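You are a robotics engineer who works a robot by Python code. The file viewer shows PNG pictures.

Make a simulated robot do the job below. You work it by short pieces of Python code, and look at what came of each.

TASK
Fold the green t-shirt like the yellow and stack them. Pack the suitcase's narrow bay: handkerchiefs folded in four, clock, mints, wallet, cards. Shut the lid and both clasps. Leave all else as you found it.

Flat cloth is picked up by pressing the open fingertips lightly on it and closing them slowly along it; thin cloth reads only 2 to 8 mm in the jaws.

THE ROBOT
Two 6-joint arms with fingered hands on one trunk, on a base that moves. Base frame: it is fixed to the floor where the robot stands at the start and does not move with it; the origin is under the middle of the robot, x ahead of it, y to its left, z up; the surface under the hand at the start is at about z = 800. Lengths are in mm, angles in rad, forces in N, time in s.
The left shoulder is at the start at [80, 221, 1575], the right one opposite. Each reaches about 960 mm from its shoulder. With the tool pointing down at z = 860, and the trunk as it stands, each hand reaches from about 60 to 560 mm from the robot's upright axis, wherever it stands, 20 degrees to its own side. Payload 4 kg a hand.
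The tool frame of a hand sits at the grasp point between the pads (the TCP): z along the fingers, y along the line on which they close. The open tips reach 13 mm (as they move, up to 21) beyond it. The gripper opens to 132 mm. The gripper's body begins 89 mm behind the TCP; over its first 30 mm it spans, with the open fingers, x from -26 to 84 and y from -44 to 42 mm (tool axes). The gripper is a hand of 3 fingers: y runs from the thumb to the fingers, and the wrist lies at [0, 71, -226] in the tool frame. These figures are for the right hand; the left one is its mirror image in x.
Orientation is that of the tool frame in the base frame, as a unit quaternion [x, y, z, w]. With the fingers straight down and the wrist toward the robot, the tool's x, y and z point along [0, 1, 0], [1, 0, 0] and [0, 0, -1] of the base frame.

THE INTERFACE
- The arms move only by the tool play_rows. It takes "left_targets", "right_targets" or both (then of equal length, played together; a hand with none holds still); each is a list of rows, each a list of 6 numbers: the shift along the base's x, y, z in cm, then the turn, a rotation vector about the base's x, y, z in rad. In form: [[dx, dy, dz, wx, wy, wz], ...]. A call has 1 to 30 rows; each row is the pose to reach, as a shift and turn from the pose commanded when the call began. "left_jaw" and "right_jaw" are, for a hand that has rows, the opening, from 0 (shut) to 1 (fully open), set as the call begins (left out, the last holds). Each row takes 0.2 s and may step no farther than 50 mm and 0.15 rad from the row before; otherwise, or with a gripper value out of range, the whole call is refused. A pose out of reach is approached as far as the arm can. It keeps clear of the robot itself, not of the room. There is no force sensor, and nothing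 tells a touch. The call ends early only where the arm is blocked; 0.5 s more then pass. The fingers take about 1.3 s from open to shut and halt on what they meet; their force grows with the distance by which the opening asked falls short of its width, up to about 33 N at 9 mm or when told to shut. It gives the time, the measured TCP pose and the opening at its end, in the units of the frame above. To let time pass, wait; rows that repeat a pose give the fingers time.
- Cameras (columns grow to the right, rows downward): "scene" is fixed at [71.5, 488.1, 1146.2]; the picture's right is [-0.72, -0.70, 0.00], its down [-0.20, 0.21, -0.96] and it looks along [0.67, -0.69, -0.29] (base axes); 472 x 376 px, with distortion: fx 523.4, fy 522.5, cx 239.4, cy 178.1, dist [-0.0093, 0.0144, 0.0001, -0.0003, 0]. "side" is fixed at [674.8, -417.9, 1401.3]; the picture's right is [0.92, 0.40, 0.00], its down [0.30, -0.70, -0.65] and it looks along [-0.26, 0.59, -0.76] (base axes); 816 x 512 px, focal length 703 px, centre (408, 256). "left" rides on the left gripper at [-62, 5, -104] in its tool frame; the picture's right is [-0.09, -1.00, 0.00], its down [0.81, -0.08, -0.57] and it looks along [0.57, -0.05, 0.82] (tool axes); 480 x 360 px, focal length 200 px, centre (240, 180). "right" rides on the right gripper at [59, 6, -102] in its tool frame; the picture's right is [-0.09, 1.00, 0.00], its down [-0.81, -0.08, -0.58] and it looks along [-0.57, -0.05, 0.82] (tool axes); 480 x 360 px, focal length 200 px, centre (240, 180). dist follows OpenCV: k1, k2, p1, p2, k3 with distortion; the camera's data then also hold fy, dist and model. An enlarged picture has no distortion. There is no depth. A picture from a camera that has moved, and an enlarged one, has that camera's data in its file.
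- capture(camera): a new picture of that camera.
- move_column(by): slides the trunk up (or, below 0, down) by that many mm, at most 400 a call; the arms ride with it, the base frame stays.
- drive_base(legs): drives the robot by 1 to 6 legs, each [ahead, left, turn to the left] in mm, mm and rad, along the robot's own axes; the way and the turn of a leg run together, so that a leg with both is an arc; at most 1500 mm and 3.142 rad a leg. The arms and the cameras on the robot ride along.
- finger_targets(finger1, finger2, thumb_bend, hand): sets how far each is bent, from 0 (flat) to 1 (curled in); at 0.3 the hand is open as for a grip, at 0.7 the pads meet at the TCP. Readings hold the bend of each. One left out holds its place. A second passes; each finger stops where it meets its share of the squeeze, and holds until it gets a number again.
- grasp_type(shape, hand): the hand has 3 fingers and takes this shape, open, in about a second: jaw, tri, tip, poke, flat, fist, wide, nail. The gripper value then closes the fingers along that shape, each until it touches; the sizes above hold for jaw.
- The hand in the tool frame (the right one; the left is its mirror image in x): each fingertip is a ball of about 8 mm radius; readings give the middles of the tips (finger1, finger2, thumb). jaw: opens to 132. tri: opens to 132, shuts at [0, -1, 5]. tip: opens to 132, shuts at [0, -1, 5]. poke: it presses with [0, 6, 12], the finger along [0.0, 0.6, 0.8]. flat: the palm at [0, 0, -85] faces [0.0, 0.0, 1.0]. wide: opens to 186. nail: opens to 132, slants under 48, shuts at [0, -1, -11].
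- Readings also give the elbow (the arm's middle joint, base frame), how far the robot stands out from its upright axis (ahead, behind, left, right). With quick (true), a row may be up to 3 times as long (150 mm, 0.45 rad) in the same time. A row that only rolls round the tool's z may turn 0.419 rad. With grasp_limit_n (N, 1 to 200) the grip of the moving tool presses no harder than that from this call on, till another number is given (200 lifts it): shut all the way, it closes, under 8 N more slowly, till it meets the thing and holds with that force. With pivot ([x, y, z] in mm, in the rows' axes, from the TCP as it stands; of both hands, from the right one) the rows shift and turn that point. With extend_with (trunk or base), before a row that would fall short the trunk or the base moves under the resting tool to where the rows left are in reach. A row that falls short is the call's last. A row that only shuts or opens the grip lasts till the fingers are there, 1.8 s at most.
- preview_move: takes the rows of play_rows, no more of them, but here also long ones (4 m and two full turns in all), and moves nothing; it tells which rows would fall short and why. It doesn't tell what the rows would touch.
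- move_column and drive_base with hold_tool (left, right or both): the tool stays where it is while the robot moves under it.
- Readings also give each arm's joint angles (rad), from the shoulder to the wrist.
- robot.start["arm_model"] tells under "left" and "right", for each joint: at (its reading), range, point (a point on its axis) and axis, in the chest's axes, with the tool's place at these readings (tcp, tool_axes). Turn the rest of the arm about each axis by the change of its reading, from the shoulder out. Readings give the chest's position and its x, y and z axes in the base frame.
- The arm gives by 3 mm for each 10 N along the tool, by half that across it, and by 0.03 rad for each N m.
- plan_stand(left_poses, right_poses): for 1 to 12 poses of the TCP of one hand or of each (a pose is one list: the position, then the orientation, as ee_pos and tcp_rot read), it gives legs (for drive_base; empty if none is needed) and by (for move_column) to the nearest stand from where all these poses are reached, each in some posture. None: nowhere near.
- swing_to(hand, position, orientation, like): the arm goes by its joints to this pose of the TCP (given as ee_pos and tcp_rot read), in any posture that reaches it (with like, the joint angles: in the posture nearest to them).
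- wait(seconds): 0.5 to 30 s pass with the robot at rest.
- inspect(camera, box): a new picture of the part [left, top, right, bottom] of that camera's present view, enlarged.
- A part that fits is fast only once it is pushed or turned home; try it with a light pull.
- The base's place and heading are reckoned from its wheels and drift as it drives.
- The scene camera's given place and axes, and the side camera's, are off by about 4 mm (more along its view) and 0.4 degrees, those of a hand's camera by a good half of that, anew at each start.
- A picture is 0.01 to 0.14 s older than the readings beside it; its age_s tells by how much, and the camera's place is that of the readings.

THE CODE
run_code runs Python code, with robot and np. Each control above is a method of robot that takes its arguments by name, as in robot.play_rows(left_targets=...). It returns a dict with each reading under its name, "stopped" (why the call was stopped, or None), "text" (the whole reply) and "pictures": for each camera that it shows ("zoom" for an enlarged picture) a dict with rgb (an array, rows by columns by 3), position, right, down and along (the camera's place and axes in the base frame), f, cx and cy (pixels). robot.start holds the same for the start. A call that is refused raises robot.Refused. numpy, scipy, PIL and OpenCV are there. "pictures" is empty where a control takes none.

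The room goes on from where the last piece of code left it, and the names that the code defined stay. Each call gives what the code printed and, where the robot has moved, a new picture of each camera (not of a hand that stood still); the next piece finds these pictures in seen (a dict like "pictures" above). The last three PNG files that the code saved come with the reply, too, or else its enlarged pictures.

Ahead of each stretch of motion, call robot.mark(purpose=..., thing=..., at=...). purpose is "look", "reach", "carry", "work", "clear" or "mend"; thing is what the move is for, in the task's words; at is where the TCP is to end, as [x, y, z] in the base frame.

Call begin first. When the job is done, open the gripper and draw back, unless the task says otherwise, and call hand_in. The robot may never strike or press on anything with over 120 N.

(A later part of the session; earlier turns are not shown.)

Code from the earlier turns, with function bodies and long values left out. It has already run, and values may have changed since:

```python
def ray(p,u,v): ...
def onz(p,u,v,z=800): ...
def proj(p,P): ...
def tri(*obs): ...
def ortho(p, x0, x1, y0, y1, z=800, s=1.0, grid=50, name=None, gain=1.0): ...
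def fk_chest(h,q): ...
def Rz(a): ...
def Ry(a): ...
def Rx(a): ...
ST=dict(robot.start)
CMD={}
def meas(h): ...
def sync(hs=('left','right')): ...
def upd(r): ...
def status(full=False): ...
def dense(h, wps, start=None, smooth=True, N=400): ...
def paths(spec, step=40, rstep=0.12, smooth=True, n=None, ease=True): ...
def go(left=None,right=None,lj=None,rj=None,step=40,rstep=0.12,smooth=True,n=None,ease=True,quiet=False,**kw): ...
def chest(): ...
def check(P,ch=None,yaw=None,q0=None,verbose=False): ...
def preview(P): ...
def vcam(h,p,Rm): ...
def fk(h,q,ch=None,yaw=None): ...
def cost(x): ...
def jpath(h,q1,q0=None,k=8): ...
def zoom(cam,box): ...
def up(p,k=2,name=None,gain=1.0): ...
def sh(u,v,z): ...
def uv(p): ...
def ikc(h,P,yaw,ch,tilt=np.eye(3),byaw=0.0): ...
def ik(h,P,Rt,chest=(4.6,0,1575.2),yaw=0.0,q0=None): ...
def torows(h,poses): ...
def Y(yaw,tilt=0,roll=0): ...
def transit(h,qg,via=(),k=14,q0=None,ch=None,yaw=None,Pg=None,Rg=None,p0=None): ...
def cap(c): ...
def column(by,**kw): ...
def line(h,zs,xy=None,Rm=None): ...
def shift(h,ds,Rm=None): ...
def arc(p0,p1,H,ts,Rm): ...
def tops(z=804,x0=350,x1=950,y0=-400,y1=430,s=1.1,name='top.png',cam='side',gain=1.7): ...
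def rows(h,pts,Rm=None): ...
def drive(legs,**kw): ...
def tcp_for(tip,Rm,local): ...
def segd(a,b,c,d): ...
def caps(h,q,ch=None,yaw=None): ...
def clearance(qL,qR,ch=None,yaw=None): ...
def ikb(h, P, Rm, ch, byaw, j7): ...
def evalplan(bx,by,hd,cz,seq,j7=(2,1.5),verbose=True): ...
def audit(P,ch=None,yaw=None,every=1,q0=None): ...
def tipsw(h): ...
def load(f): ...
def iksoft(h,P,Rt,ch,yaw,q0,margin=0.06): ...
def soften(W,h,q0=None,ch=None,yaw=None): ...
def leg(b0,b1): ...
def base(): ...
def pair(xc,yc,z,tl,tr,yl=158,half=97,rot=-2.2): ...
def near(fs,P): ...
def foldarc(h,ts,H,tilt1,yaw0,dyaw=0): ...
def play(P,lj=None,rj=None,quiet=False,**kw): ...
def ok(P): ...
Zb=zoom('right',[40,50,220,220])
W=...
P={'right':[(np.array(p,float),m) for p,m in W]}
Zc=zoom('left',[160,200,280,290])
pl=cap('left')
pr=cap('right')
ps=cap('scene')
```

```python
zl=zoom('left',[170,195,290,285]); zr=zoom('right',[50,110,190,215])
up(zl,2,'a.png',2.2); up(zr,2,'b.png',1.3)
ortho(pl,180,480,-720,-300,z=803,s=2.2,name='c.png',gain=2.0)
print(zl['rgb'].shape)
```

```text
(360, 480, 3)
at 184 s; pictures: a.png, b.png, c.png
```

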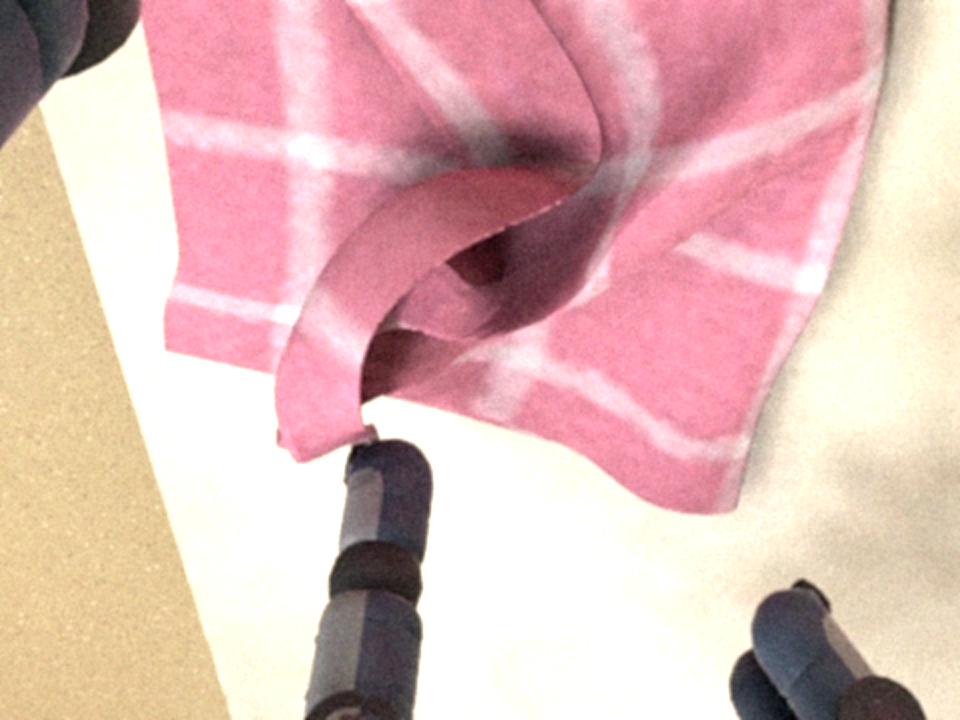

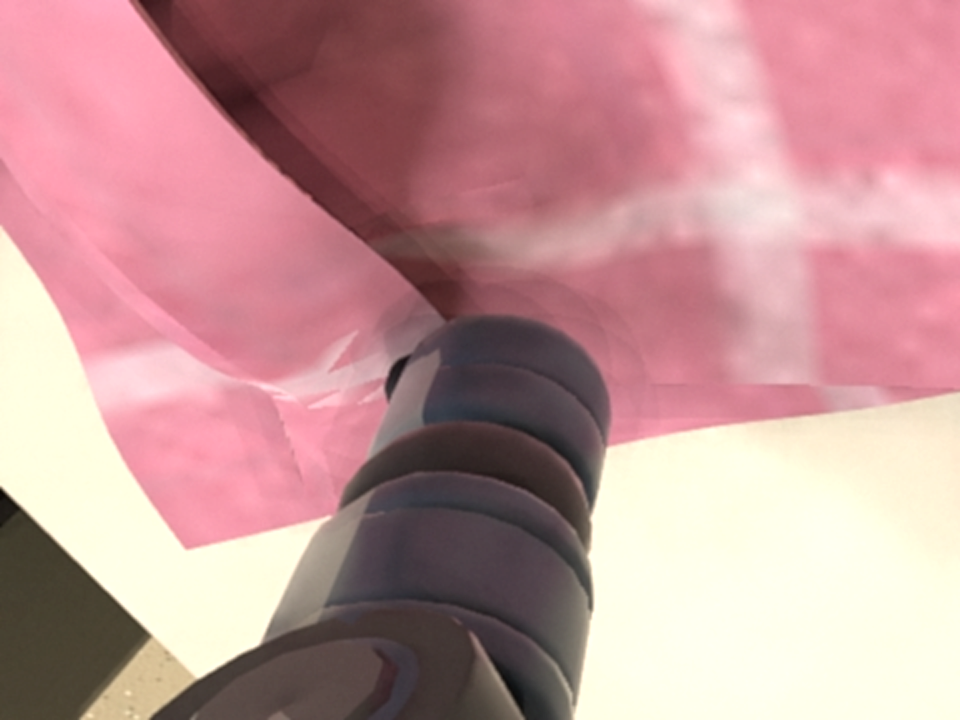

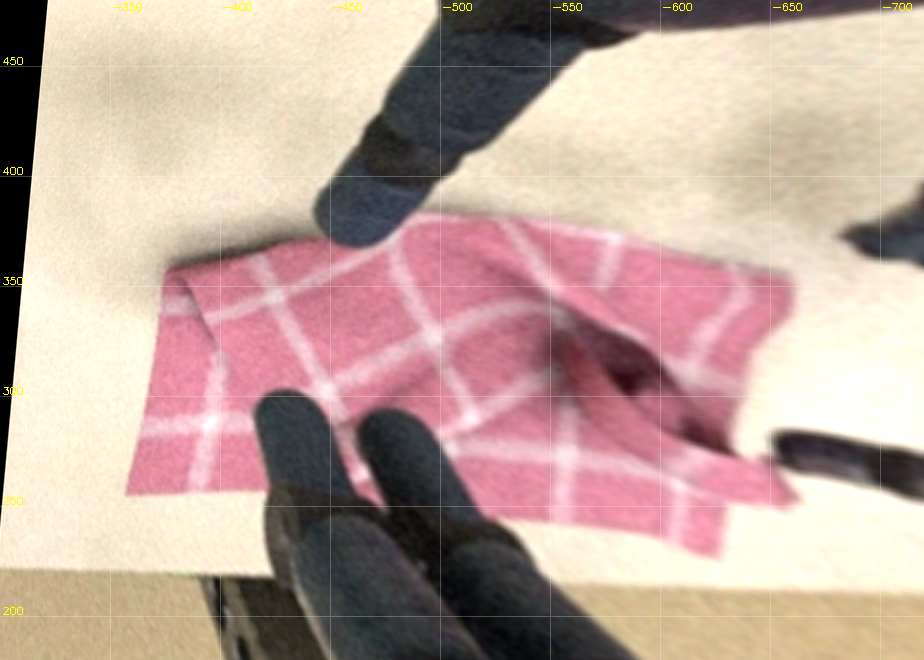

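```python
def ev(bx,by,hd,cz,seq,q0=None):
    yw=np.radians(hd); c=(bx+2,by+1,cz)
    q={h:np.array(ST[h+'_joint angles']) for h in CMD} if q0 is None else dict(q0)
    for nm,d in seq:
        s=nm.ljust(7)
        for h in d:
            q[h],e=ik(h,*d[h],c,yw,q[h]); s+=' %s e%.0f q%s'%(h[0],e,np.round(q[h][[0,1,3,4,5,6]],2))
        print(s,clearance(q['left'],q['right'],c,yw))
    return q
for bx,by,cz in [(19,-639,1510),(-70,-560,1510),(-60,-520,1510)]:
    print(bx,by,cz)
    ev(bx,by,-1.5,cz,[('pin',{'left':((315,-455,812),Y(171,0)),'right':((364,-633,852),Y(-12,9))}),
      ('pull',{'right':((350,-720,880),Y(-12,9))}),
      ('pinch',{'left':((272,-372,812),Y(171,0)),'right':((245,-612,812),Y(-8,0))}),
      ('hang',{'left':((330,-372,1110),Y(171,10)),'right':((330,-622,1110),Y(-8,25))}),
      ('out',{'left':((490,-372,930),Y(171,0)),'right':((490,-622,930),Y(-8,10))}),
      ('end',{'left':((340,-372,825),Y(171,0)),'right':((340,-622,825),Y(-8,0))})])
```

```text
19 -639 1510
pin     l e7 q[-0.08 -0.57  1.84  0.12 -0.57  3.  ] r e0 q[-0.64 -0.02  1.55  0.43 -1.88  0.87] (58, 'neck-cam')
pull    r e5 q[-0.44 -0.18  1.8   0.37 -2.01  0.71] (141, 'neck-cam')
pinch   l e0 q[ 0.56 -0.64  1.87  0.63 -0.76  2.09] r e0 q[-0.85 -0.11  1.51  0.57 -1.81  0.98] (105, 'neck-cam')
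hang    l e41 q[ 0.6  -0.5   2.57  0.6  -1.43  2.51] r e58 q[-0.91 -0.24  2.43  0.26 -2.01  1.15] (152, 'fore-cam')
out     l e0 q[ 0.21 -0.16  1.9   0.24 -1.09  2.76] r e17 q[-0.52  0.25  1.42  0.36 -2.01  0.75] (113, 'neck-cam')
end     l e0 q[ 0.36 -0.5   1.85  0.45 -0.76  2.41] r e0 q[-0.65  0.06  1.36  0.5  -1.93  0.82] (114, 'neck-cam')
-70 -560 1510
pin     l e38 q[-0.2  -0.32  1.67  0.21 -0.64  3.  ] r e0 q[-0.35  0.11  1.41  0.32 -1.97  0.58] (79, 'neck-cam')
pull    r e21 q[-0.16 -0.05  1.64  0.22 -2.01  0.4 ] (161, 'neck-cam')
pinch   l e3 q[-0.06 -0.46  1.78  0.1  -0.63  3.  ] r e0 q[-0.5  -0.05  1.44  0.41 -1.97  0.66] (107, 'neck-cam')
hang    l e10 q[-0.02 -0.34  2.55  0.11 -1.34  3.  ] r e70 q[-0.53 -0.23  2.38  0.21 -2.01  0.75] (141, 'neck-cam')
out     l e2 q[-0.02  0.07  1.66  0.09 -1.04  3.  ] r e16 q[-0.31  0.43  1.16  0.26 -2.01  0.49] (114, 'neck-cam')
end     l e2 q[-0.05 -0.3   1.71  0.1  -0.72  3.  ] r e0 q[-0.38  0.18  1.21  0.34 -2.01  0.54] (115, 'neck-cam')
-60 -520 1510
pin     l e55 q[-0.27 -0.32  1.65  0.26 -0.61  3.  ] r e0 q[-0.27  0.05  1.48  0.28 -2.    0.49] (91, 'neck-cam')
pull    r e25 q[-0.05 -0.09  1.68  0.17 -2.01  0.28] (173, 'neck-cam')
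pinch   l e22 q[-0.13 -0.48  1.78  0.17 -0.61  3.  ] r e0 q[-0.4  -0.11  1.51  0.36 -2.    0.57] (124, 'neck-cam')
hang    l e32 q[-0.09 -0.37  2.56  0.13 -1.31  3.  ] r e71 q[-0.43 -0.32  2.45  0.19 -2.01  0.64] (154, 'neck-cam')
out     l e17 q[-0.08  0.05  1.68  0.12 -1.03  3.  ] r e26 q[-0.25  0.34  1.27  0.22 -2.01  0.43] (123, 'neck-cam')
end     l e19 q[-0.12 -0.32  1.72  0.15 -0.7   3.  ] r e9 q[-0.3   0.1   1.3   0.29 -2.01  0.46] (128, 'neck-cam')
at 184 s; pictures: none, as the robot has not moved
```

```python
zl2=zoom('left',[140,60,340,270])
up(zl2,2,'a.png',2.0)
ortho(zl2,200,420,-680,-330,z=806,s=2.8,name='b.png',gain=2.0)
zr2=zoom('right',[0,0,240,180]); up(zr2,2,'c.png',1.3)
```

```text
at 184 s; pictures: a.png, b.png, c.png
```

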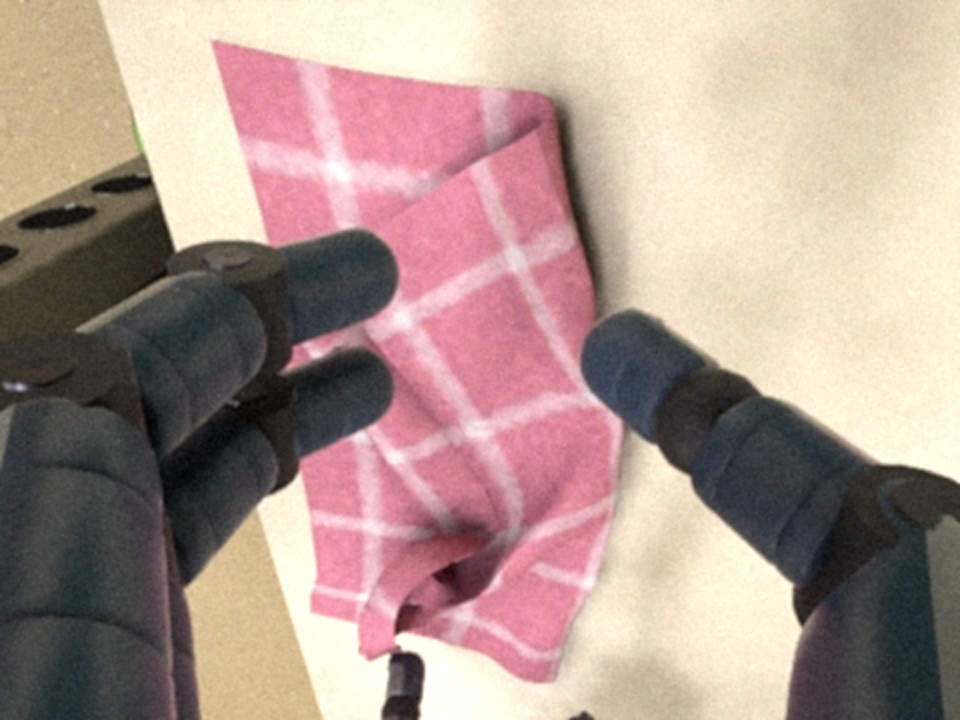

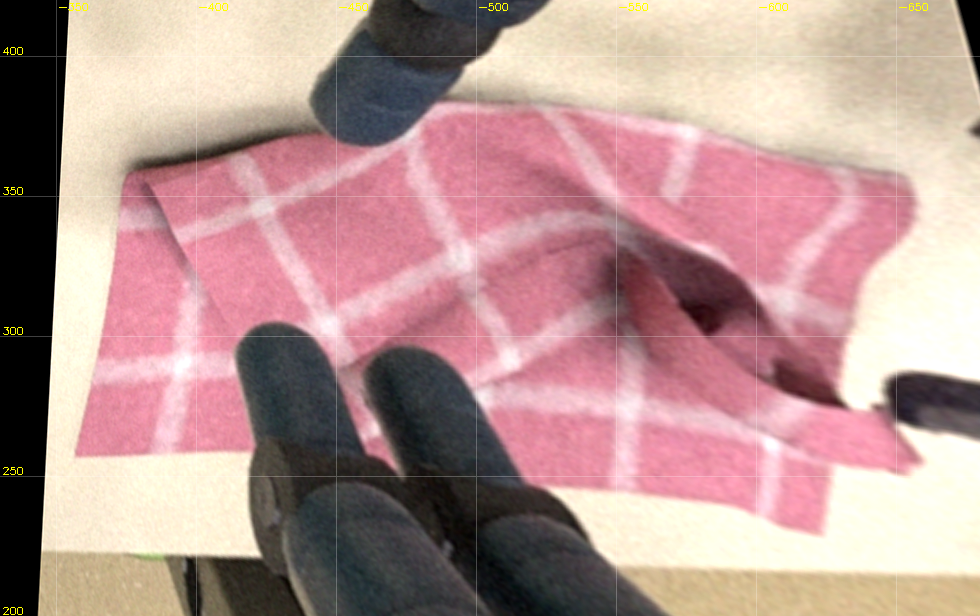

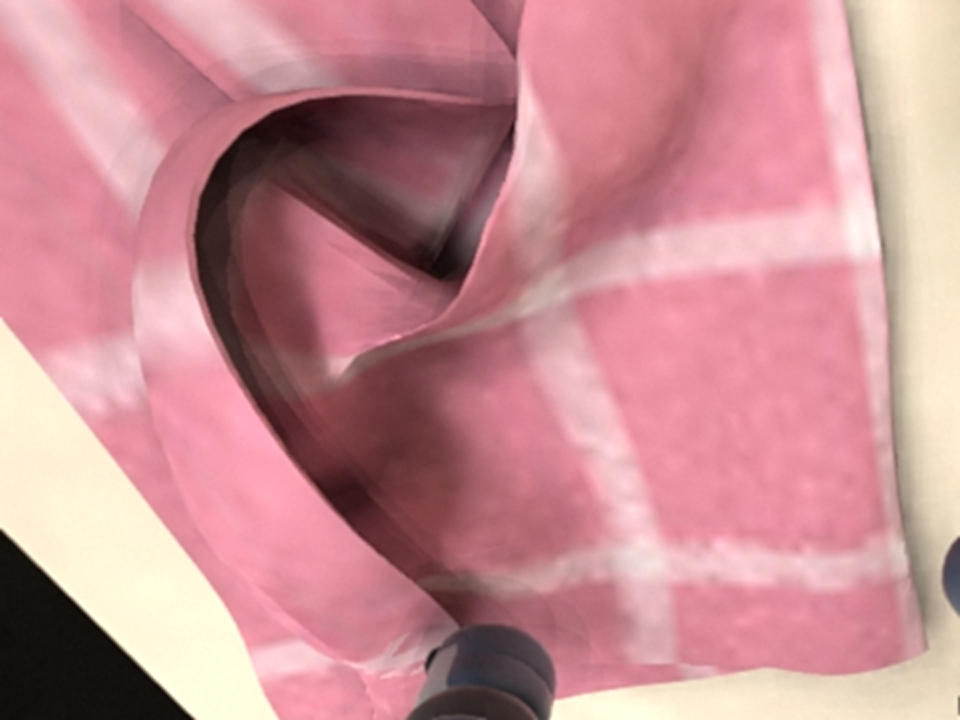

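```python
Rp=Y(152,-3)
P=paths({'left':[((328,-440,860),Rp),((324,-450,828),Rp)]},step=30)
P['left']+=rows('left',[(324,-450,819),(324,-450,814),(324,-450,812)],Rp)
audit(P); print(ok(P))
Rq=Y(-35,9,38); thumb=[0,-75,4]
Pq=tcp_for((308,-740,900),Rq,thumb); print(Pq)
c,yw=chest(); print(ik('right',Pq,Rq,c,yw,np.array(ST['right_joint angles'])))
```

```text
0  l [ 353. -406.  909.] z[-0.2  0.  -1. ] e0 dq0.04 low933 | (106, 'neck-cam')
1  l [ 342. -419.  896.] z[-0.1  0.  -1. ] e0 dq0.10 low921 | (89, 'neck-cam')
2  l [ 334. -429.  880.] z[-0.1  0.  -1. ] e0 dq0.12 low907 | (74, 'neck-cam')
3  l [ 329. -439.  862.] z[-0.1  0.  -1. ] e0 dq0.14 low891 | (62, 'neck-cam')
4  l [ 325. -447.  840.] z[-0.1  0.  -1. ] e0 dq0.08 low868 | (52, 'neck-cam')
5  l [ 324. -450.  828.] z[-0.1  0.  -1. ] e0 dq0.04 low857 | (50, 'neck-cam')
6  l [ 324. -450.  819.] z[-0.1  0.  -1. ] e0 dq0.03 low848 | (51, 'neck-cam')
7  l [ 324. -450.  814.] z[-0.1  0.  -1. ] e0 dq0.02 low843 | (51, 'neck-cam')
8  l [ 324. -450.  812.] z[-0.1  0.  -1. ] e0 dq0.01 low841 | (52, 'neck-cam')
True
[ 368.05 -782.25  884.2 ]
(array([ 0.24, -0.22,  0.  ,  1.62,  0.88, -2.01,  0.34]), 27.331268612843164)
at 184 s; pictures: scene, side
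```

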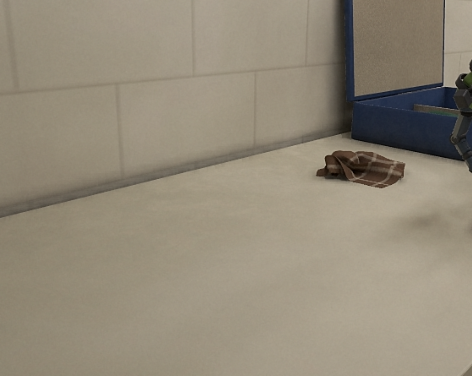

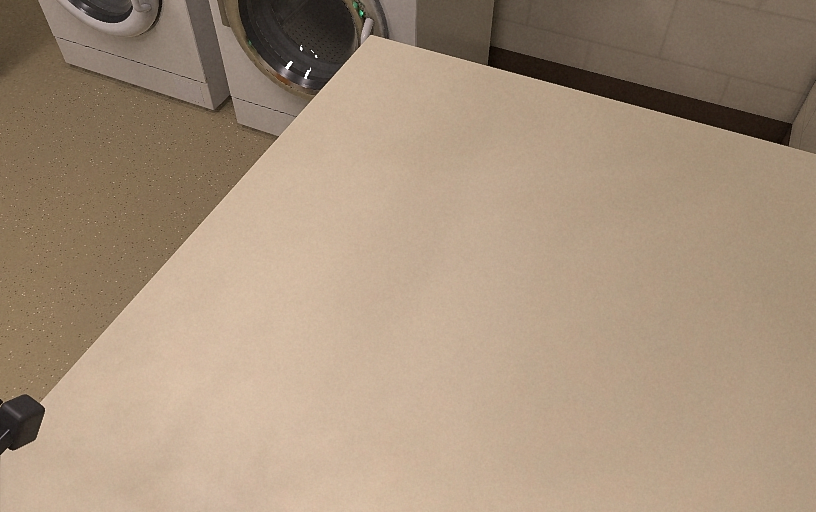

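```python
for yaw in (-35,-60,-90):
  for tilt in (10,25):
    for roll in (15,30):
        Rq=Y(yaw,tilt,roll); Pq=tcp_for((308,-740,895),Rq,thumb)
        q,e=ik('right',Pq,Rq,c,yw,np.array(ST['right_joint angles'])); print(yaw,tilt,roll,np.round(Pq),np.round(q,2),round(e))
robot.mark(purpose='mend',thing='pink handkerchief',at=[324,-450,812])
play(P,lj=0.3); status(True)
```

```text
-35 10 15 [ 368. -785.  898.] [ 0.05 -0.25  0.    1.84  0.65 -2.01  0.62] 6
-35 10 30 [ 368. -785.  886.] [ 0.2  -0.23  0.    1.7   0.8  -2.01  0.42] 17
-35 25 15 [ 362. -789.  912.] [ 0.09 -0.41  0.    2.    0.63 -1.82  0.47] 0
-35 25 30 [ 362. -792.  899.] [ 0.32 -0.36  0.    1.83  0.81 -1.93  0.25] 0
-60 10 15 [ 344. -805.  888.] [ 0.22 -0.33  0.    1.86  0.81 -1.92  0.85] 0
-60 10 30 [ 344. -801.  872.] [ 0.38 -0.26  0.    1.65  0.96 -2.01  0.67] 3
-60 25 15 [ 340. -808.  897.] [ 0.3  -0.49  0.    1.96  0.82 -1.72  0.62] 0
-60 25 30 [ 340. -806.  879.] [ 0.5  -0.4   0.    1.75  0.99 -1.89  0.45] 0
-90 10 15 [ 307. -813.  879.] [ 0.39 -0.48  0.    1.91  0.94 -1.7   1.1 ] 0
-90 10 30 [ 307. -807.  861.] [ 0.57 -0.38  0.    1.67  1.1  -1.88  0.98] 0
-90 25 15 [ 306. -813.  879.] [ 0.53 -0.6   0.    1.92  1.02 -1.59  0.77] 0
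-90 25 30 [ 306. -807.  861.] [ 0.72 -0.49  0.    1.69  1.15 -1.82  0.7 ] 0
t=186.2 base=[19.1, -639.1, -0.026] chest=[19.7, -638.4, 1510.8] stopped=None
 left p=[ 325.  -450.6  815.4] d=[ 1.  -0.6  3.4] dR=0.016 w=38.8 q=[ 0.04 -0.52  0.    1.84  0.46 -0.77  2.4 ]
 right p=[ 363.1 -633.7  852.2] d=[-0.9 -0.7  0.2] dR=0.001 w=68.6 q=[-0.64 -0.02  0.    1.56  0.43 -1.88  0.87]
t=186.2 base=[19.1, -639.1, -0.026] chest=[19.7, -638.4, 1510.8] stopped=None
 left p=[ 325.  -450.6  815.4] d=[ 1.  -0.6  3.4] dR=0.016 w=38.8 q=[ 0.04 -0.52  0.    1.84  0.46 -0.77  2.4 ]
   tips=[[-12.4, 27.3, 5.2], [11.6, 27.7, 5.1], [0.0, -28.4, 4.2]] bend=[0.58, 0.58, 0.58]
 right p=[ 363.1 -633.7  852.2] d=[-0.9 -0.7  0.2] dR=0.001 w=68.6 q=[-0.64 -0.02  0.    1.56  0.43 -1.88  0.87]
   tips=[[11.9, 8.4, 2.4], [-12.3, 8.0, 3.0], [-0.3, -75.3, 4.0]] bend=[0.71, 0.71, 0.29]
at 186 s; pictures: scene, left, side
```

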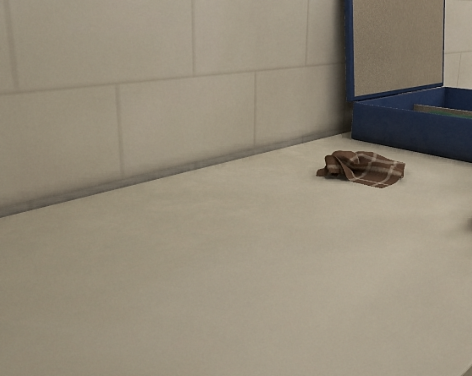

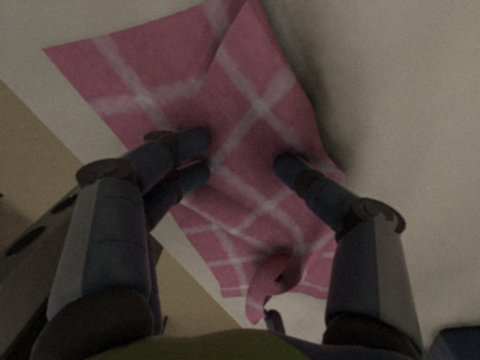

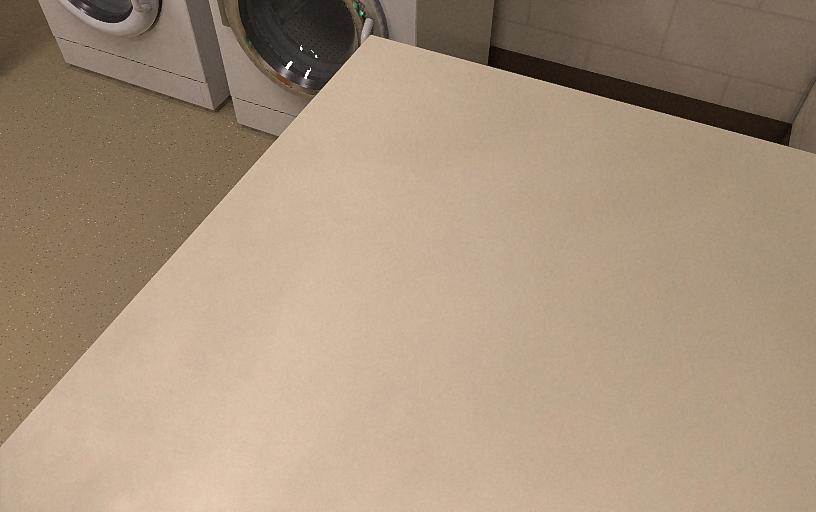

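```python
R1=Y(-45,14,14); R2=Y(-72,15,22)
W=[(tcp_for((300,-665,870),R1,thumb),R1),(tcp_for((305,-715,890),R2,thumb),R2)]
P=paths({'right':W},step=22,rstep=0.12); audit(P,every=2)
if ok(P):
    robot.mark(purpose='mend',thing='pink handkerchief',at=[float(v) for v in W[-1][0]])
    play(P); print(tipsw('right'))
    pl=cap('left'); pr=cap('right'); up(pl,2,'a.png',2.2); up(pr,2,'b.png',1.3)
```

```text
0  r [ 363. -642.  856.] z[ 0.2  0.  -1. ] e0 dq0.05 low880 | (67, 'neck-cam')
2  r [ 360. -674.  866.] z[ 0.2  0.1 -1. ] e0 dq0.08 low891 | (115, 'neck-cam')
4  r [ 354. -704.  872.] z[ 0.2  0.2 -1. ] e0 dq0.09 low899 | (163, 'neck-cam')
6  r [ 347. -734.  873.] z[ 0.2  0.3 -0.9] e0 dq0.10 low898 | (197, 'neck-fing')
8  r [ 336. -763.  873.] z[ 0.2  0.3 -0.9] e0 dq0.11 low892 | (227, 'neck-fing')
10  r [ 326. -785.  872.] z[ 0.3  0.4 -0.9] e0 dq0.06 low888 | (250, 'neck-fing')
right hand would fall short: row 11 (row 11: the arm would meet the robot's body; short by 5.0 mm and 0.035 rad; the last pose is in reach with the trunk moved by 50.0 mm; with extend_with the robot looks for a place from which the rows are in reach)
at 186 s; pictures: scene, side
```

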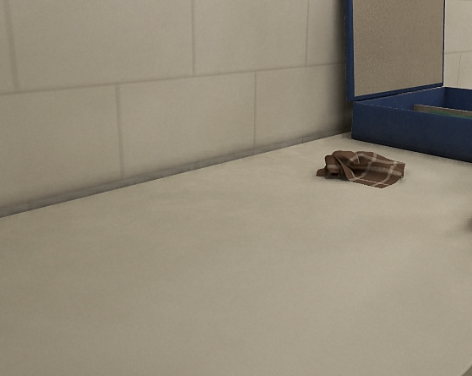

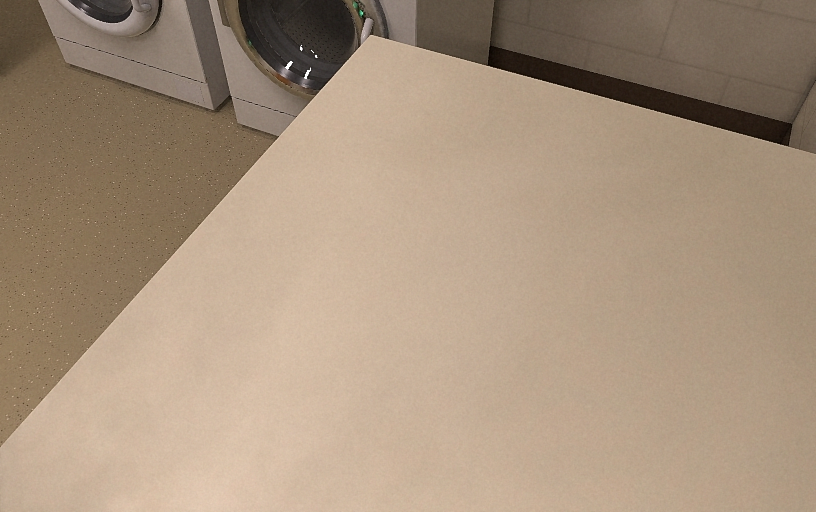

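```python
R1=Y(-32,11,8); R2=Y(-52,12,16); R3=Y(-55,10,16)
W=[(tcp_for((308,-665,868),R1,thumb),R1),(tcp_for((325,-712,885),R2,thumb),R2)]
P=paths({'right':W},step=22,rstep=0.12); audit(P,every=3)
P2=paths({'right':W+[(tcp_for((335,-750,890),R3,thumb),R3)]},step=22,rstep=0.12); print(ok(P2))
if ok(P):
    robot.mark(purpose='mend',thing='pink handkerchief',at=[float(v) for v in W[-1][0]])
    play(P); print(tipsw('right'))
    pl=cap('left'); pr=cap('right'); up(pl,2,'a.png',2.2); up(pr,2,'b.png',1.3)
```

```text
0  r [ 365. -644.  858.] z[ 0.2  0.  -1. ] e0 dq0.05 low883 | (68, 'neck-cam')
3  r [ 370. -705.  878.] z[ 0.2  0.1 -1. ] e0 dq0.10 low904 | (155, 'neck-cam')
6  r [ 369. -763.  882.] z[ 0.2  0.3 -0.9] e0 dq0.11 low906 | (226, 'neck-fing')
7  r [ 369. -773.  882.] z[ 0.2  0.3 -0.9] e0 dq0.06 low905 | (235, 'neck-fing')
True
t=189.4 base=[19.1, -639.1, -0.026] chest=[19.5, -639.2, 1510.7] stopped=None
 left p=[ 325.7 -451.7  816.1] d=[ 1.7 -1.7  4.1] dR=0.019 w=38.8 q=[ 0.04 -0.52  0.    1.84  0.47 -0.77  2.4 ]
 right p=[ 369.3 -773.   881.7] d=[-0.  -0.5  0. ] dR=0.006 w=68.6 q=[ 0.08 -0.28  0.    1.81  0.8  -1.84  0.8 ]
[[ 384.02 -772.51  882.64]
 [ 365.31 -785.24  874.06]
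 [ 324.53 -712.4   884.76]]
at 189 s; pictures: scene, right, side, a.png, b.png
```

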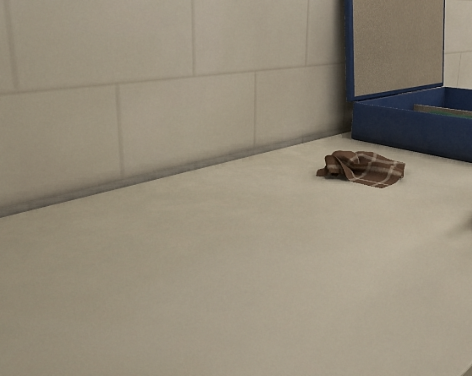

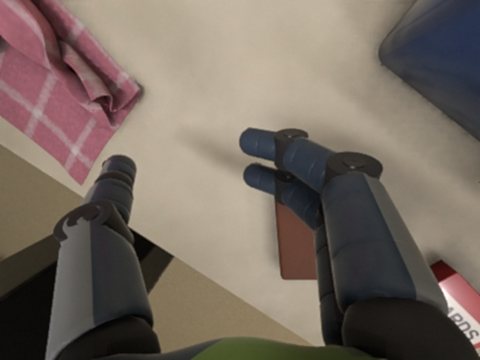

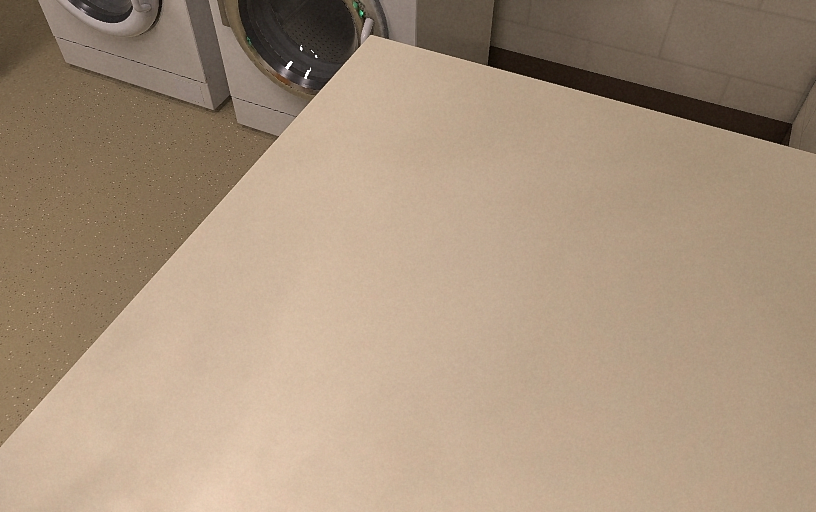

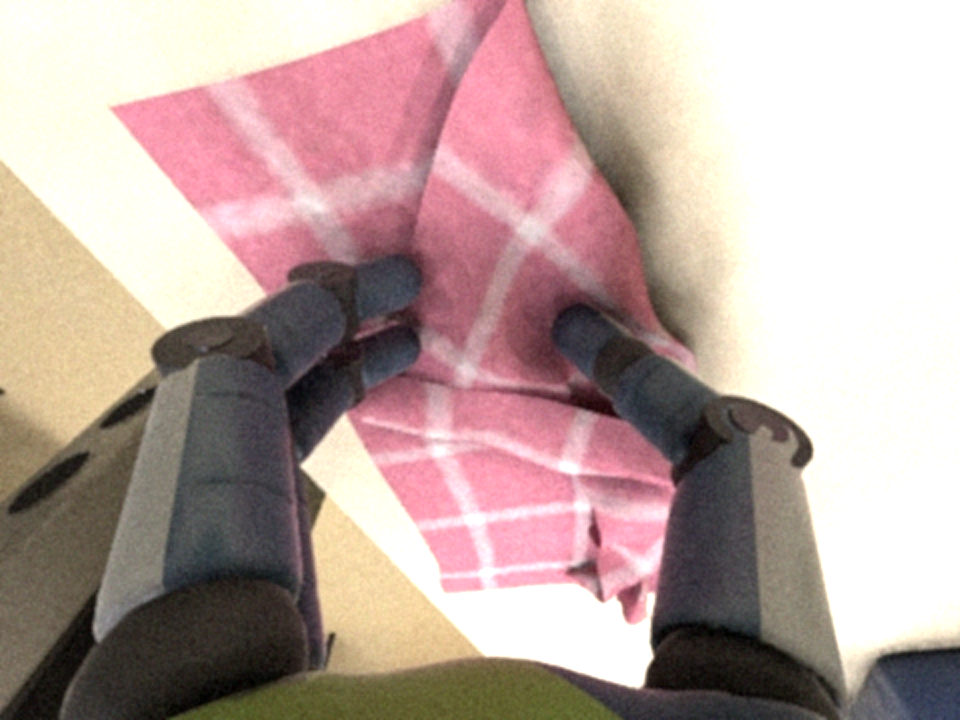

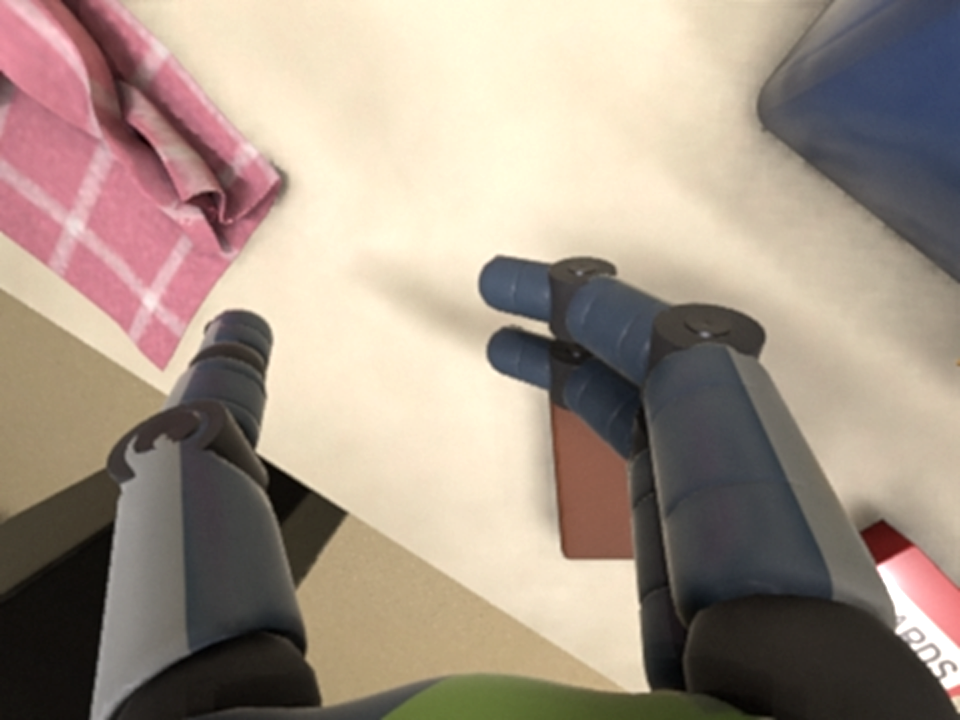

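```python
print('left corner',onz(pl,55,52.5,802),'right corner',onz(pr,81,185,802),onz(pl,221,295,802))
print('table edge',onz(pr,0,145,800),onz(pr,130,227,800),onz(pl,0,81,800))
def ev2(bx,by,hd,cz,seq,q0=None):
    yw=np.radians(hd); c=(bx+2,by+1,cz)
    q={h:np.array(ST[h+'_joint angles']) for h in CMD} if q0 is None else dict(q0)
    for nm,d in seq:
        s=nm.ljust(6)
        for h in d:
            Rm=d[h][1]; ax=np.degrees(np.arctan2(Rm[1,1],Rm[0,1]))
            j7=np.radians(ax-hd)*(1 if h=='left' else -1)
            q[h],e=ikb(h,d[h][0],Rm,c,yw,np.clip(j7,-2.8,2.8)); s+=' %s e%.0f q%s'%(h[0],e,np.round(q[h][[0,1,3,4,5,6]],2))
        print(s,clearance(q['left'],q['right'],c,yw))
    return q
for bx,by,cz in [(-60,-480,1570),(-60,-420,1570),(-20,-480,1570)]:
    print(bx,by,cz)
    ev2(bx,by,-1.5,cz,[
      ('pinch',{'left':((272,-375,812),Y(135,0)),'right':((245,-612,812),Y(45,0))}),
      ('hang',{'left':((340,-372,1090),Y(135,10)),'right':((340,-612,1090),Y(45,35))}),
      ('out',{'left':((510,-372,920),Y(135,5)),'right':((510,-612,920),Y(45,15))}),
      ('end',{'left':((360,-372,822),Y(135,0)),'right':((360,-612,822),Y(45,0))}),
      ('mid',{'left':((465,-492,812),Y(90,-6)),'right':((358,-492,812),Y(90,6))}),
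      ('mid2',{'left':((465,-492,812),Y(80,-8)),'right':((358,-492,812),Y(100,8))}),
      ('lift',{'left':((465,-492,1000),Y(90,-6)),'right':((358,-492,1000),Y(90,15))})])
```

```text
left corner [ 260.29 -363.14  802.  ] right corner [ 227.91 -635.9   802.  ] [ 226.93 -624.    802.  ]
table edge [ 214.83 -533.72  800.  ] [ 211.45 -705.18  800.  ] [ 217.94 -360.23  800.  ]
-60 -480 1570
pinch  l e0 q[-0.29 -0.35  1.52  0.54 -0.6   2.31] r e0 q[-0.49 -0.08  1.29 -0.22 -1.88 -0.32] (89, 'neck-wrist')
hang   l e0 q[-0.24 -0.35  2.32  0.31 -1.2   2.58] r e16 q[-0.54 -0.29  2.25 -0.5  -2.01 -0.35] (104, 'wrist-wrist')
out    l e0 q[-0.12  0.12  1.38  0.5  -0.89  2.28] r e0 q[-0.31  0.38  1.05 -0.39 -1.81 -0.46] (92, 'neck-wrist')
end    l e0 q[-0.19 -0.15  1.39  0.56 -0.71  2.24] r e0 q[-0.36  0.22  0.95 -0.29 -1.82 -0.42] (95, 'neck-wrist')
mid    l e5 q[-0.31  0.6   0.3   0.9  -0.94  1.38] r e0 q[-0.74  0.27  0.85 -0.56 -1.57 -0.68] (-13, 'fore-wrist')
mid2   l e16 q[-0.3   0.61  0.3   0.86 -1.05  1.27] r e0 q[-0.77  0.22  0.92 -0.66 -1.5  -0.78] (10, 'fore-wrist')
lift   l e0 q[-0.31  0.3   1.38  0.69 -1.52  1.97] r e1 q[-0.8   0.05  1.69 -0.72 -2.01 -0.93] (-54, 'fore-wrist')
-60 -420 1570
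pinch  l e0 q[-0.54 -0.29  1.47  0.29 -0.52  2.72] r e0 q[-0.3  -0.14  1.34 -0.33 -1.83 -0.49] (88, 'neck-wrist')
hang   l e0 q[-0.46 -0.29  2.27  0.14 -1.17  2.8 ] r e1 q[-0.35 -0.31  2.29 -0.52 -2.01 -0.53] (91, 'wrist-wrist')
out    l e0 q[-0.26  0.16  1.33  0.41 -0.82  2.44] r e0 q[-0.19  0.33  1.12 -0.43 -1.78 -0.58] (91, 'neck-wrist')
end    l e0 q[-0.38 -0.1   1.34  0.42 -0.62  2.49] r e0 q[-0.22  0.17  1.03 -0.37 -1.79 -0.56] (94, 'neck-wrist')
mid    l e17 q[-0.43  0.61  0.3   0.93 -0.84  1.44] r e0 q[-0.63  0.14  1.03 -0.61 -1.55 -0.8 ] (-15, 'fore-wrist')
mid2   l e28 q[-0.42  0.62  0.3   0.9  -0.96  1.33] r e0 q[-0.66  0.09  1.08 -0.7  -1.47 -0.88] (9, 'fore-wrist')
lift   l e0 q[-0.42  0.37  1.28  0.67 -1.43  2.03] r e0 q[-0.68 -0.05  1.8  -0.74 -1.94 -1.03] (-35, 'fore-wrist')
-20 -480 1570
pinch  l e0 q[-0.36 -0.44  1.58  0.5  -0.54  2.39] r e0 q[-0.55 -0.17  1.38 -0.17 -1.88 -0.26] (89, 'neck-wrist')
hang   l e0 q[-0.29 -0.47  2.4   0.28 -1.15  2.62] r e18 q[-0.61 -0.4   2.32 -0.48 -2.01 -0.26] (108, 'wrist-wrist')
out    l e0 q[-0.14  0.01  1.51  0.49 -0.9   2.31] r e0 q[-0.33  0.25  1.23 -0.39 -1.87 -0.46] (92, 'neck-wrist')
end    l e0 q[-0.22 -0.25  1.48  0.55 -0.68  2.27] r e0 q[-0.4   0.1   1.11 -0.27 -1.86 -0.4 ] (95, 'neck-wrist')
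mid    l e0 q[-0.34  0.38  0.68  0.82 -1.04  1.55] r e0 q[-0.81  0.16  1.   -0.54 -1.63 -0.65] (-23, 'fore-wrist')
mid2   l e0 q[-0.32  0.51  0.45  0.84 -1.12  1.35] r e0 q[-0.84  0.12  1.04 -0.63 -1.57 -0.74] (12, 'fore-wrist')
lift   l e0 q[-0.34  0.2   1.52  0.68 -1.53  2.01] r e11 q[-0.86 -0.05  1.79 -0.7  -2.01 -0.88] (-39, 'fore-wrist')
at 189 s; pictures: none, as the robot has not moved
```

```python
print({k:v for k,v in ST.items() if 'stand' in k or 'out' in k})
for bx,by,cz in [(-50,-460,1540),(-50,-400,1540)]:
    print(bx,by,cz)
    ev2(bx,by,-1.5,cz,[
      ('pinch',{'left':((276,-380,812),Y(135,0)),'right':((245,-615,812),Y(45,0))}),
      ('half',{'left':((445,-360,1080),Y(90,10)),'right':((275,-530,1080),Y(0,40))}),
      ('hang',{'left':((535,-350,1080),Y(45,20)),'right':((295,-350,1080),Y(-45,35))}),
      ('out',{'left':((535,-520,920),Y(45,10)),'right':((295,-520,920),Y(-45,15))}),
      ('end',{'left':((535,-380,822),Y(45,5)),'right':((295,-380,822),Y(-45,0))}),
      ('mid',{'left':((415,-375,812),Y(145,0,-6)),'right':((415,-483,812),Y(-145,0,6))}),
      ('lift',{'left':((415,-375,1080),Y(145,5,-6)),'right':((415,-483,1080),Y(-145,5,6))})])
for bx,by,hd,cz in [(130,-1060,0,1500),(130,-1060,-15,1500)]:
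    print(bx,by,hd,cz)
    ev2(bx,by,hd,cz,[(nm,{'left':((x,-1210,z),Y(130,t,-6)),'right':((x,-1318,z),Y(-160,t,6))}) for nm,x,z,t in [('hi',600,1080,0),('touch',560,960,0),('far',700,860,5),('far2',760,860,15),('near',540,860,0)]])
```

```text
{'stands out': [410.0, 290.0, 300.0, 300.0], "right joints allow a turn about the tool's z of": [1.92, -0.524], "left joints allow a turn about the tool's z of": [1.92, -0.175], 'left hand out of reach, approached as far as the arm can': "row 5 (row 5: the arm would meet the robot's body; short by 10.0 mm and 0.0 rad)"}
-50 -460 1540
pinch  l e0 q[-0.41 -0.38  1.64  0.38 -0.63  2.56] r e0 q[-0.43 -0.16  1.47 -0.26 -1.95 -0.4 ] (86, 'neck-wrist')
half   l e0 q[-0.1   0.05  2.02  0.68 -1.75  1.88] r e4 q[-0.78 -0.39  2.41 -0.   -2.01  0.75] (137, 'fore-cam')
hang   l e12 q[-0.1   0.28  1.73  0.56 -2.01  1.09] r e0 q[-1.02 -0.05  2.12  0.2  -1.63  1.68] (-30, 'fore-cam')
out    l e0 q[-0.4   0.55  0.86  0.58 -1.54  1.11] r e0 q[-0.43 -0.26  1.89  0.54 -1.67  1.17] (80, 'fore-wrist')
end    l e6 q[-0.14  0.68  0.3   0.55 -1.36  0.71] r e0 q[-0.69  0.14  1.16  0.7  -1.44  1.31] (63, 'fore-wrist')
mid    l e0 q[-0.19 -0.07  1.35  0.55 -0.66  2.45] r e0 q[-0.41  0.02  1.26  0.41 -0.58  2.69] (26, 'fing-fing')
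lift   l e0 q[-0.2  -0.12  2.19  0.31 -1.3   2.82] r e0 q[-0.43 -0.04  2.1   0.18 -1.26  2.97] (27, 'fing-fing')
-50 -400 1540
pinch  l e0 q[-0.64 -0.3   1.58  0.14 -0.59  2.93] r e0 q[-0.23 -0.21  1.51 -0.38 -1.89 -0.59] (85, 'neck-wrist')
half   l e0 q[-0.26  0.08  1.99  0.62 -1.67  1.99] r e0 q[-0.54 -0.48  2.48  0.   -2.    0.52] (162, 'fore-cam')
hang   l e0 q[-0.22  0.34  1.67  0.56 -2.    1.18] r e0 q[-0.9  -0.18  2.25  0.24 -1.65  1.58] (-2, 'fore-cam')
out    l e0 q[-0.49  0.68  0.63  0.59 -1.41  1.13] r e0 q[-0.22 -0.3   1.92  0.53 -1.76  0.98] (100, 'fore-wrist')
end    l e13 q[-0.25  0.69  0.3   0.59 -1.3   0.79] r e0 q[-0.56  0.04  1.28  0.67 -1.54  1.23] (68, 'fore-wrist')
mid    l e0 q[-0.36 -0.02  1.3   0.4  -0.59  2.69] r e0 q[-0.25 -0.03  1.32  0.55 -0.66  2.45] (26, 'fing-fing')
lift   l e0 q[-0.38 -0.07  2.14  0.18 -1.26  2.98] r e0 q[-0.26 -0.09  2.15  0.31 -1.3   2.82] (27, 'fing-fing')
130 -1060 0 1500
hi     l e5 q[-0.7   0.29  1.83  0.19 -1.36  3.  ] r e0 q[ 0.26  0.01  2.21  0.46 -1.61  2.74] (29, 'fing-fing')
touch  l e5 q[-0.75  0.12  1.69  0.18 -1.04  3.  ] r e0 q[ 0.29 -0.21  2.05  0.5  -1.29  2.54] (29, 'fing-fing')
far    l e0 q[-0.61  0.43  0.95  0.35 -0.59  2.67] r e0 q[ 0.21  0.1   1.42  0.58 -0.89  2.39] (28, 'fing-fing')
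far2   l e0 q[-0.58  0.53  0.73  0.41 -0.35  2.5 ] r e0 q[ 0.19  0.17  1.27  0.74 -0.68  2.22] (29, 'fing-fing')
near   l e3 q[-0.79  0.09  1.44  0.17 -0.76  3.  ] r e0 q[ 0.31 -0.27  1.81  0.57 -1.05  2.35] (29, 'fing-fing')
130 -1060 -15 1500
hi     l e12 q[-0.46  0.14  2.02  0.19 -1.4   3.  ] r e0 q[-0.07  0.14  2.04  0.42 -1.56  2.77] (30, 'fing-fing')
touch  l e12 q[-0.52 -0.03  1.86  0.19 -1.06  3.  ] r e0 q[-0.05 -0.06  1.91  0.45 -1.26  2.61] (31, 'fing-fing')
far    l e0 q[-0.36  0.23  1.25  0.29 -0.68  2.75] r e0 q[-0.11  0.27  1.2   0.57 -0.82  2.41] (28, 'fing-fing')
far2   l e0 q[-0.34  0.3   1.1   0.28 -0.47  2.65] r e0 q[-0.12  0.36  1.01  0.77 -0.59  2.19] (29, 'fing-fing')
near   l e10 q[-0.56 -0.07  1.61  0.19 -0.77  3.  ] r e0 q[-0.04 -0.12  1.68  0.53 -1.01  2.45] (31, 'fing-fing')
at 189 s; pictures: none, as the robot has not moved
```

```python
P=paths({'left':[((325,-452,850),Y(148,-3)),((345,-505,900),Y(132,-3))],'right':[((366,-770,888),Y(-35,12,8)),((335,-755,900),Y(40,10))]},step=40,rstep=0.14)
audit(P,every=4)
if ok(P):
    robot.mark(purpose='mend',thing='pink handkerchief',at=[276,-366,900])
    play(P,lj=0.2,rj=0.2)
    b0=ST['robot x, y, heading']; drive([leg(b0,(-50,-500,-0.026))])
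    pl=cap('left'); pr=cap('right'); up(pl,2,'a.png',2.2); up(pr,2,'b.png',1.3)
```

```text
0  l [ 324. -450.  822.] z[-0.1  0.  -1. ] e0 dq0.05 low850 | r [ 369. -772.  883.] z[ 0.2  0.2 -0.9] e0 dq0.05 low909 | (234, 'neck-fing')
4  l [ 327. -456.  864.] z[-0.1  0.  -1. ] e0 dq0.03 low893 | r [ 363. -768.  891.] z[ 0.2  0.1 -1. ] e4 dq0.08 low913 | (193, 'neck-cam')
8  l [ 333. -473.  889.] z[-0.1  0.  -1. ] e0 dq0.02 low917 | r [ 352. -762.  897.] z[ 0.2  0.1 -1. ] e28 dq0.10 low903 | (163, 'neck-cam')
12  l [ 343. -501.  900.] z[-0.1  0.  -1. ] e0 dq0.03 low929 | r [ 337. -756.  900.] z[ 0.2  0.  -1. ] e33 dq0.10 low904 | (133, 'neck-wrist')
13  l [ 345. -505.  900.] z[-0.1  0.  -1. ] e0 dq0.02 low929 | r [ 335. -755.  900.] z[ 0.2 -0.  -1. ] e32 dq0.05 low905 | (125, 'neck-wrist')
right hand would fall short: row 6, 7, 8, 9, 10, 11, 12, 13, 14 (row 6: joint 5 at its end (1 is at the shoulder); short by 4.0 mm and 0.14 rad; no clear posture reaches the last pose from here; it does with the base 141.0 mm ahead and 141.0 to the left; it does with the tool turned by [0.175, -0.192, 0.035] rad about the base axes; with extend_with the robot looks for a place from which the rows are in reach)
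at 189 s; pictures: scene, side
```

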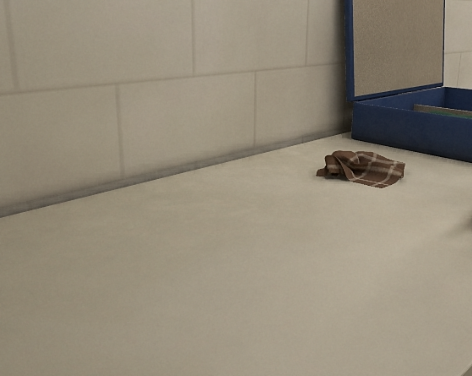

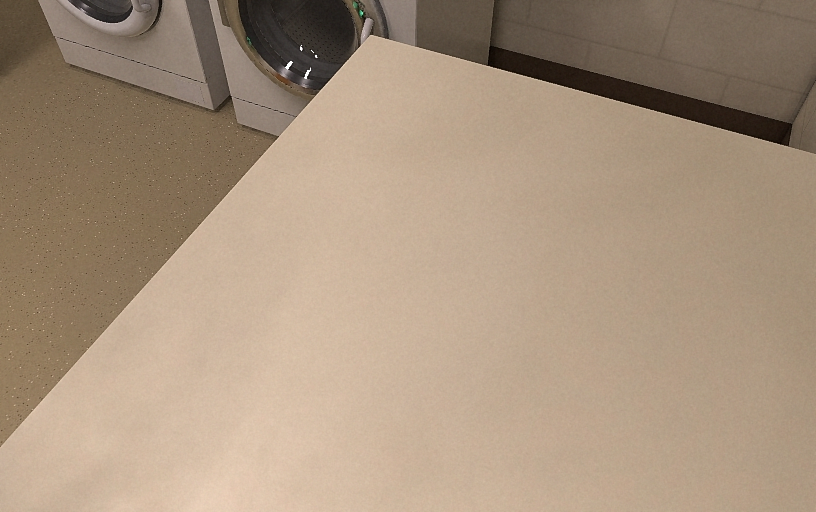

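```python
robot.mark(purpose='mend',thing='pink handkerchief',at=[290,-366,890])
column(50)
P=paths({'left':[((325,-452,872),Y(146,-3)),((335,-505,890),Y(132,-3))],'right':[((360,-768,905),Y(-20,22,5)),((325,-755,885),Y(40,15))]},step=40,rstep=0.14)
audit(P,every=4)
if ok(P):
    play(P,lj=0.2,rj=0.2)
    b0=ST['robot x, y, heading']; drive([leg(b0,(-25,-500,-0.026))])
    pl=cap('left'); pr=cap('right'); up(pl,2,'a.png',2.2); up(pr,2,'b.png',1.3)
```

```text
t=190.6 base=[19.0, -639.1, -0.026] chest=[20.0, -638.5, 1560.0] stopped=None
 left p=[ 323.6 -450.6  861.6] d=[-0.4 -0.6  0.3] dR=0.007 w=38.1 q=[ 0.04 -0.52  0.    1.83  0.45 -0.77  2.41]
 right p=[ 369.7 -773.2  930.9] d=[ 0.4 -0.7 -0.1] dR=0.005 w=68.6 q=[ 0.08 -0.28  0.    1.81  0.8  -1.84  0.8 ]
0  l [ 324. -450.  863.] z[-0.1  0.  -1. ] e0 dq0.02 low891 | r [ 369. -772.  927.] z[ 0.2  0.2 -0.9] e0 dq0.05 low953 | (234, 'neck-fing')
4  l [ 325. -452.  871.] z[-0.1  0.  -1. ] e0 dq0.02 low900 | r [ 361. -768.  906.] z[ 0.4  0.1 -0.9] e0 dq0.09 low923 | (196, 'neck-cam')
8  l [ 328. -466.  880.] z[-0.1  0.  -1. ] e0 dq0.02 low909 | r [ 348. -763.  893.] z[ 0.3  0.1 -0.9] e0 dq0.07 low911 | (168, 'neck-cam')
12  l [ 334. -500.  889.] z[-0.1  0.  -1. ] e0 dq0.04 low918 | r [ 328. -756.  885.] z[ 0.3  0.  -1. ] e0 dq0.07 low907 | (117, 'neck-wrist')
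13  l [ 335. -505.  890.] z[-0.1  0.  -1. ] e0 dq0.02 low919 | r [ 325. -755.  885.] z[ 0.3 -0.  -1. ] e0 dq0.03 low907 | (107, 'neck-wrist')
t=193.9 base=[19.1, -639.1, -0.026] chest=[20.2, -638.4, 1560.1] stopped=None
 left p=[ 334.6 -505.1  890.8] d=[-0.4 -0.1  0.8] dR=0.005 w=26.2 q=[-0.14 -0.47  0.    1.89  0.53 -0.95  2.28]
 right p=[ 325.5 -755.3  885. ] d=[ 0.5 -0.3  0. ] dR=0.003 w=26.6 q=[-0.62 -0.27  0.    1.74 -0.2  -1.95 -0.08]
t=195.8 base=[-24.5, -499.8, -0.025] chest=[-23.9, -496.5, 1560.1] stopped=None
 left p=[ 291.3 -364.5  890.3] d=[-0.4 -0.1  0.8] dR=0.005 w=26.2 q=[-0.14 -0.47  0.    1.89  0.52 -0.95  2.28]
 right p=[ 281.8 -614.8  885.5] d=[ 0.5 -0.3  0. ] dR=0.005 w=26.6 q=[-0.62 -0.27  0.    1.74 -0.21 -1.96 -0.08]
at 196 s; pictures: scene, right, left, side, a.png, b.png
```

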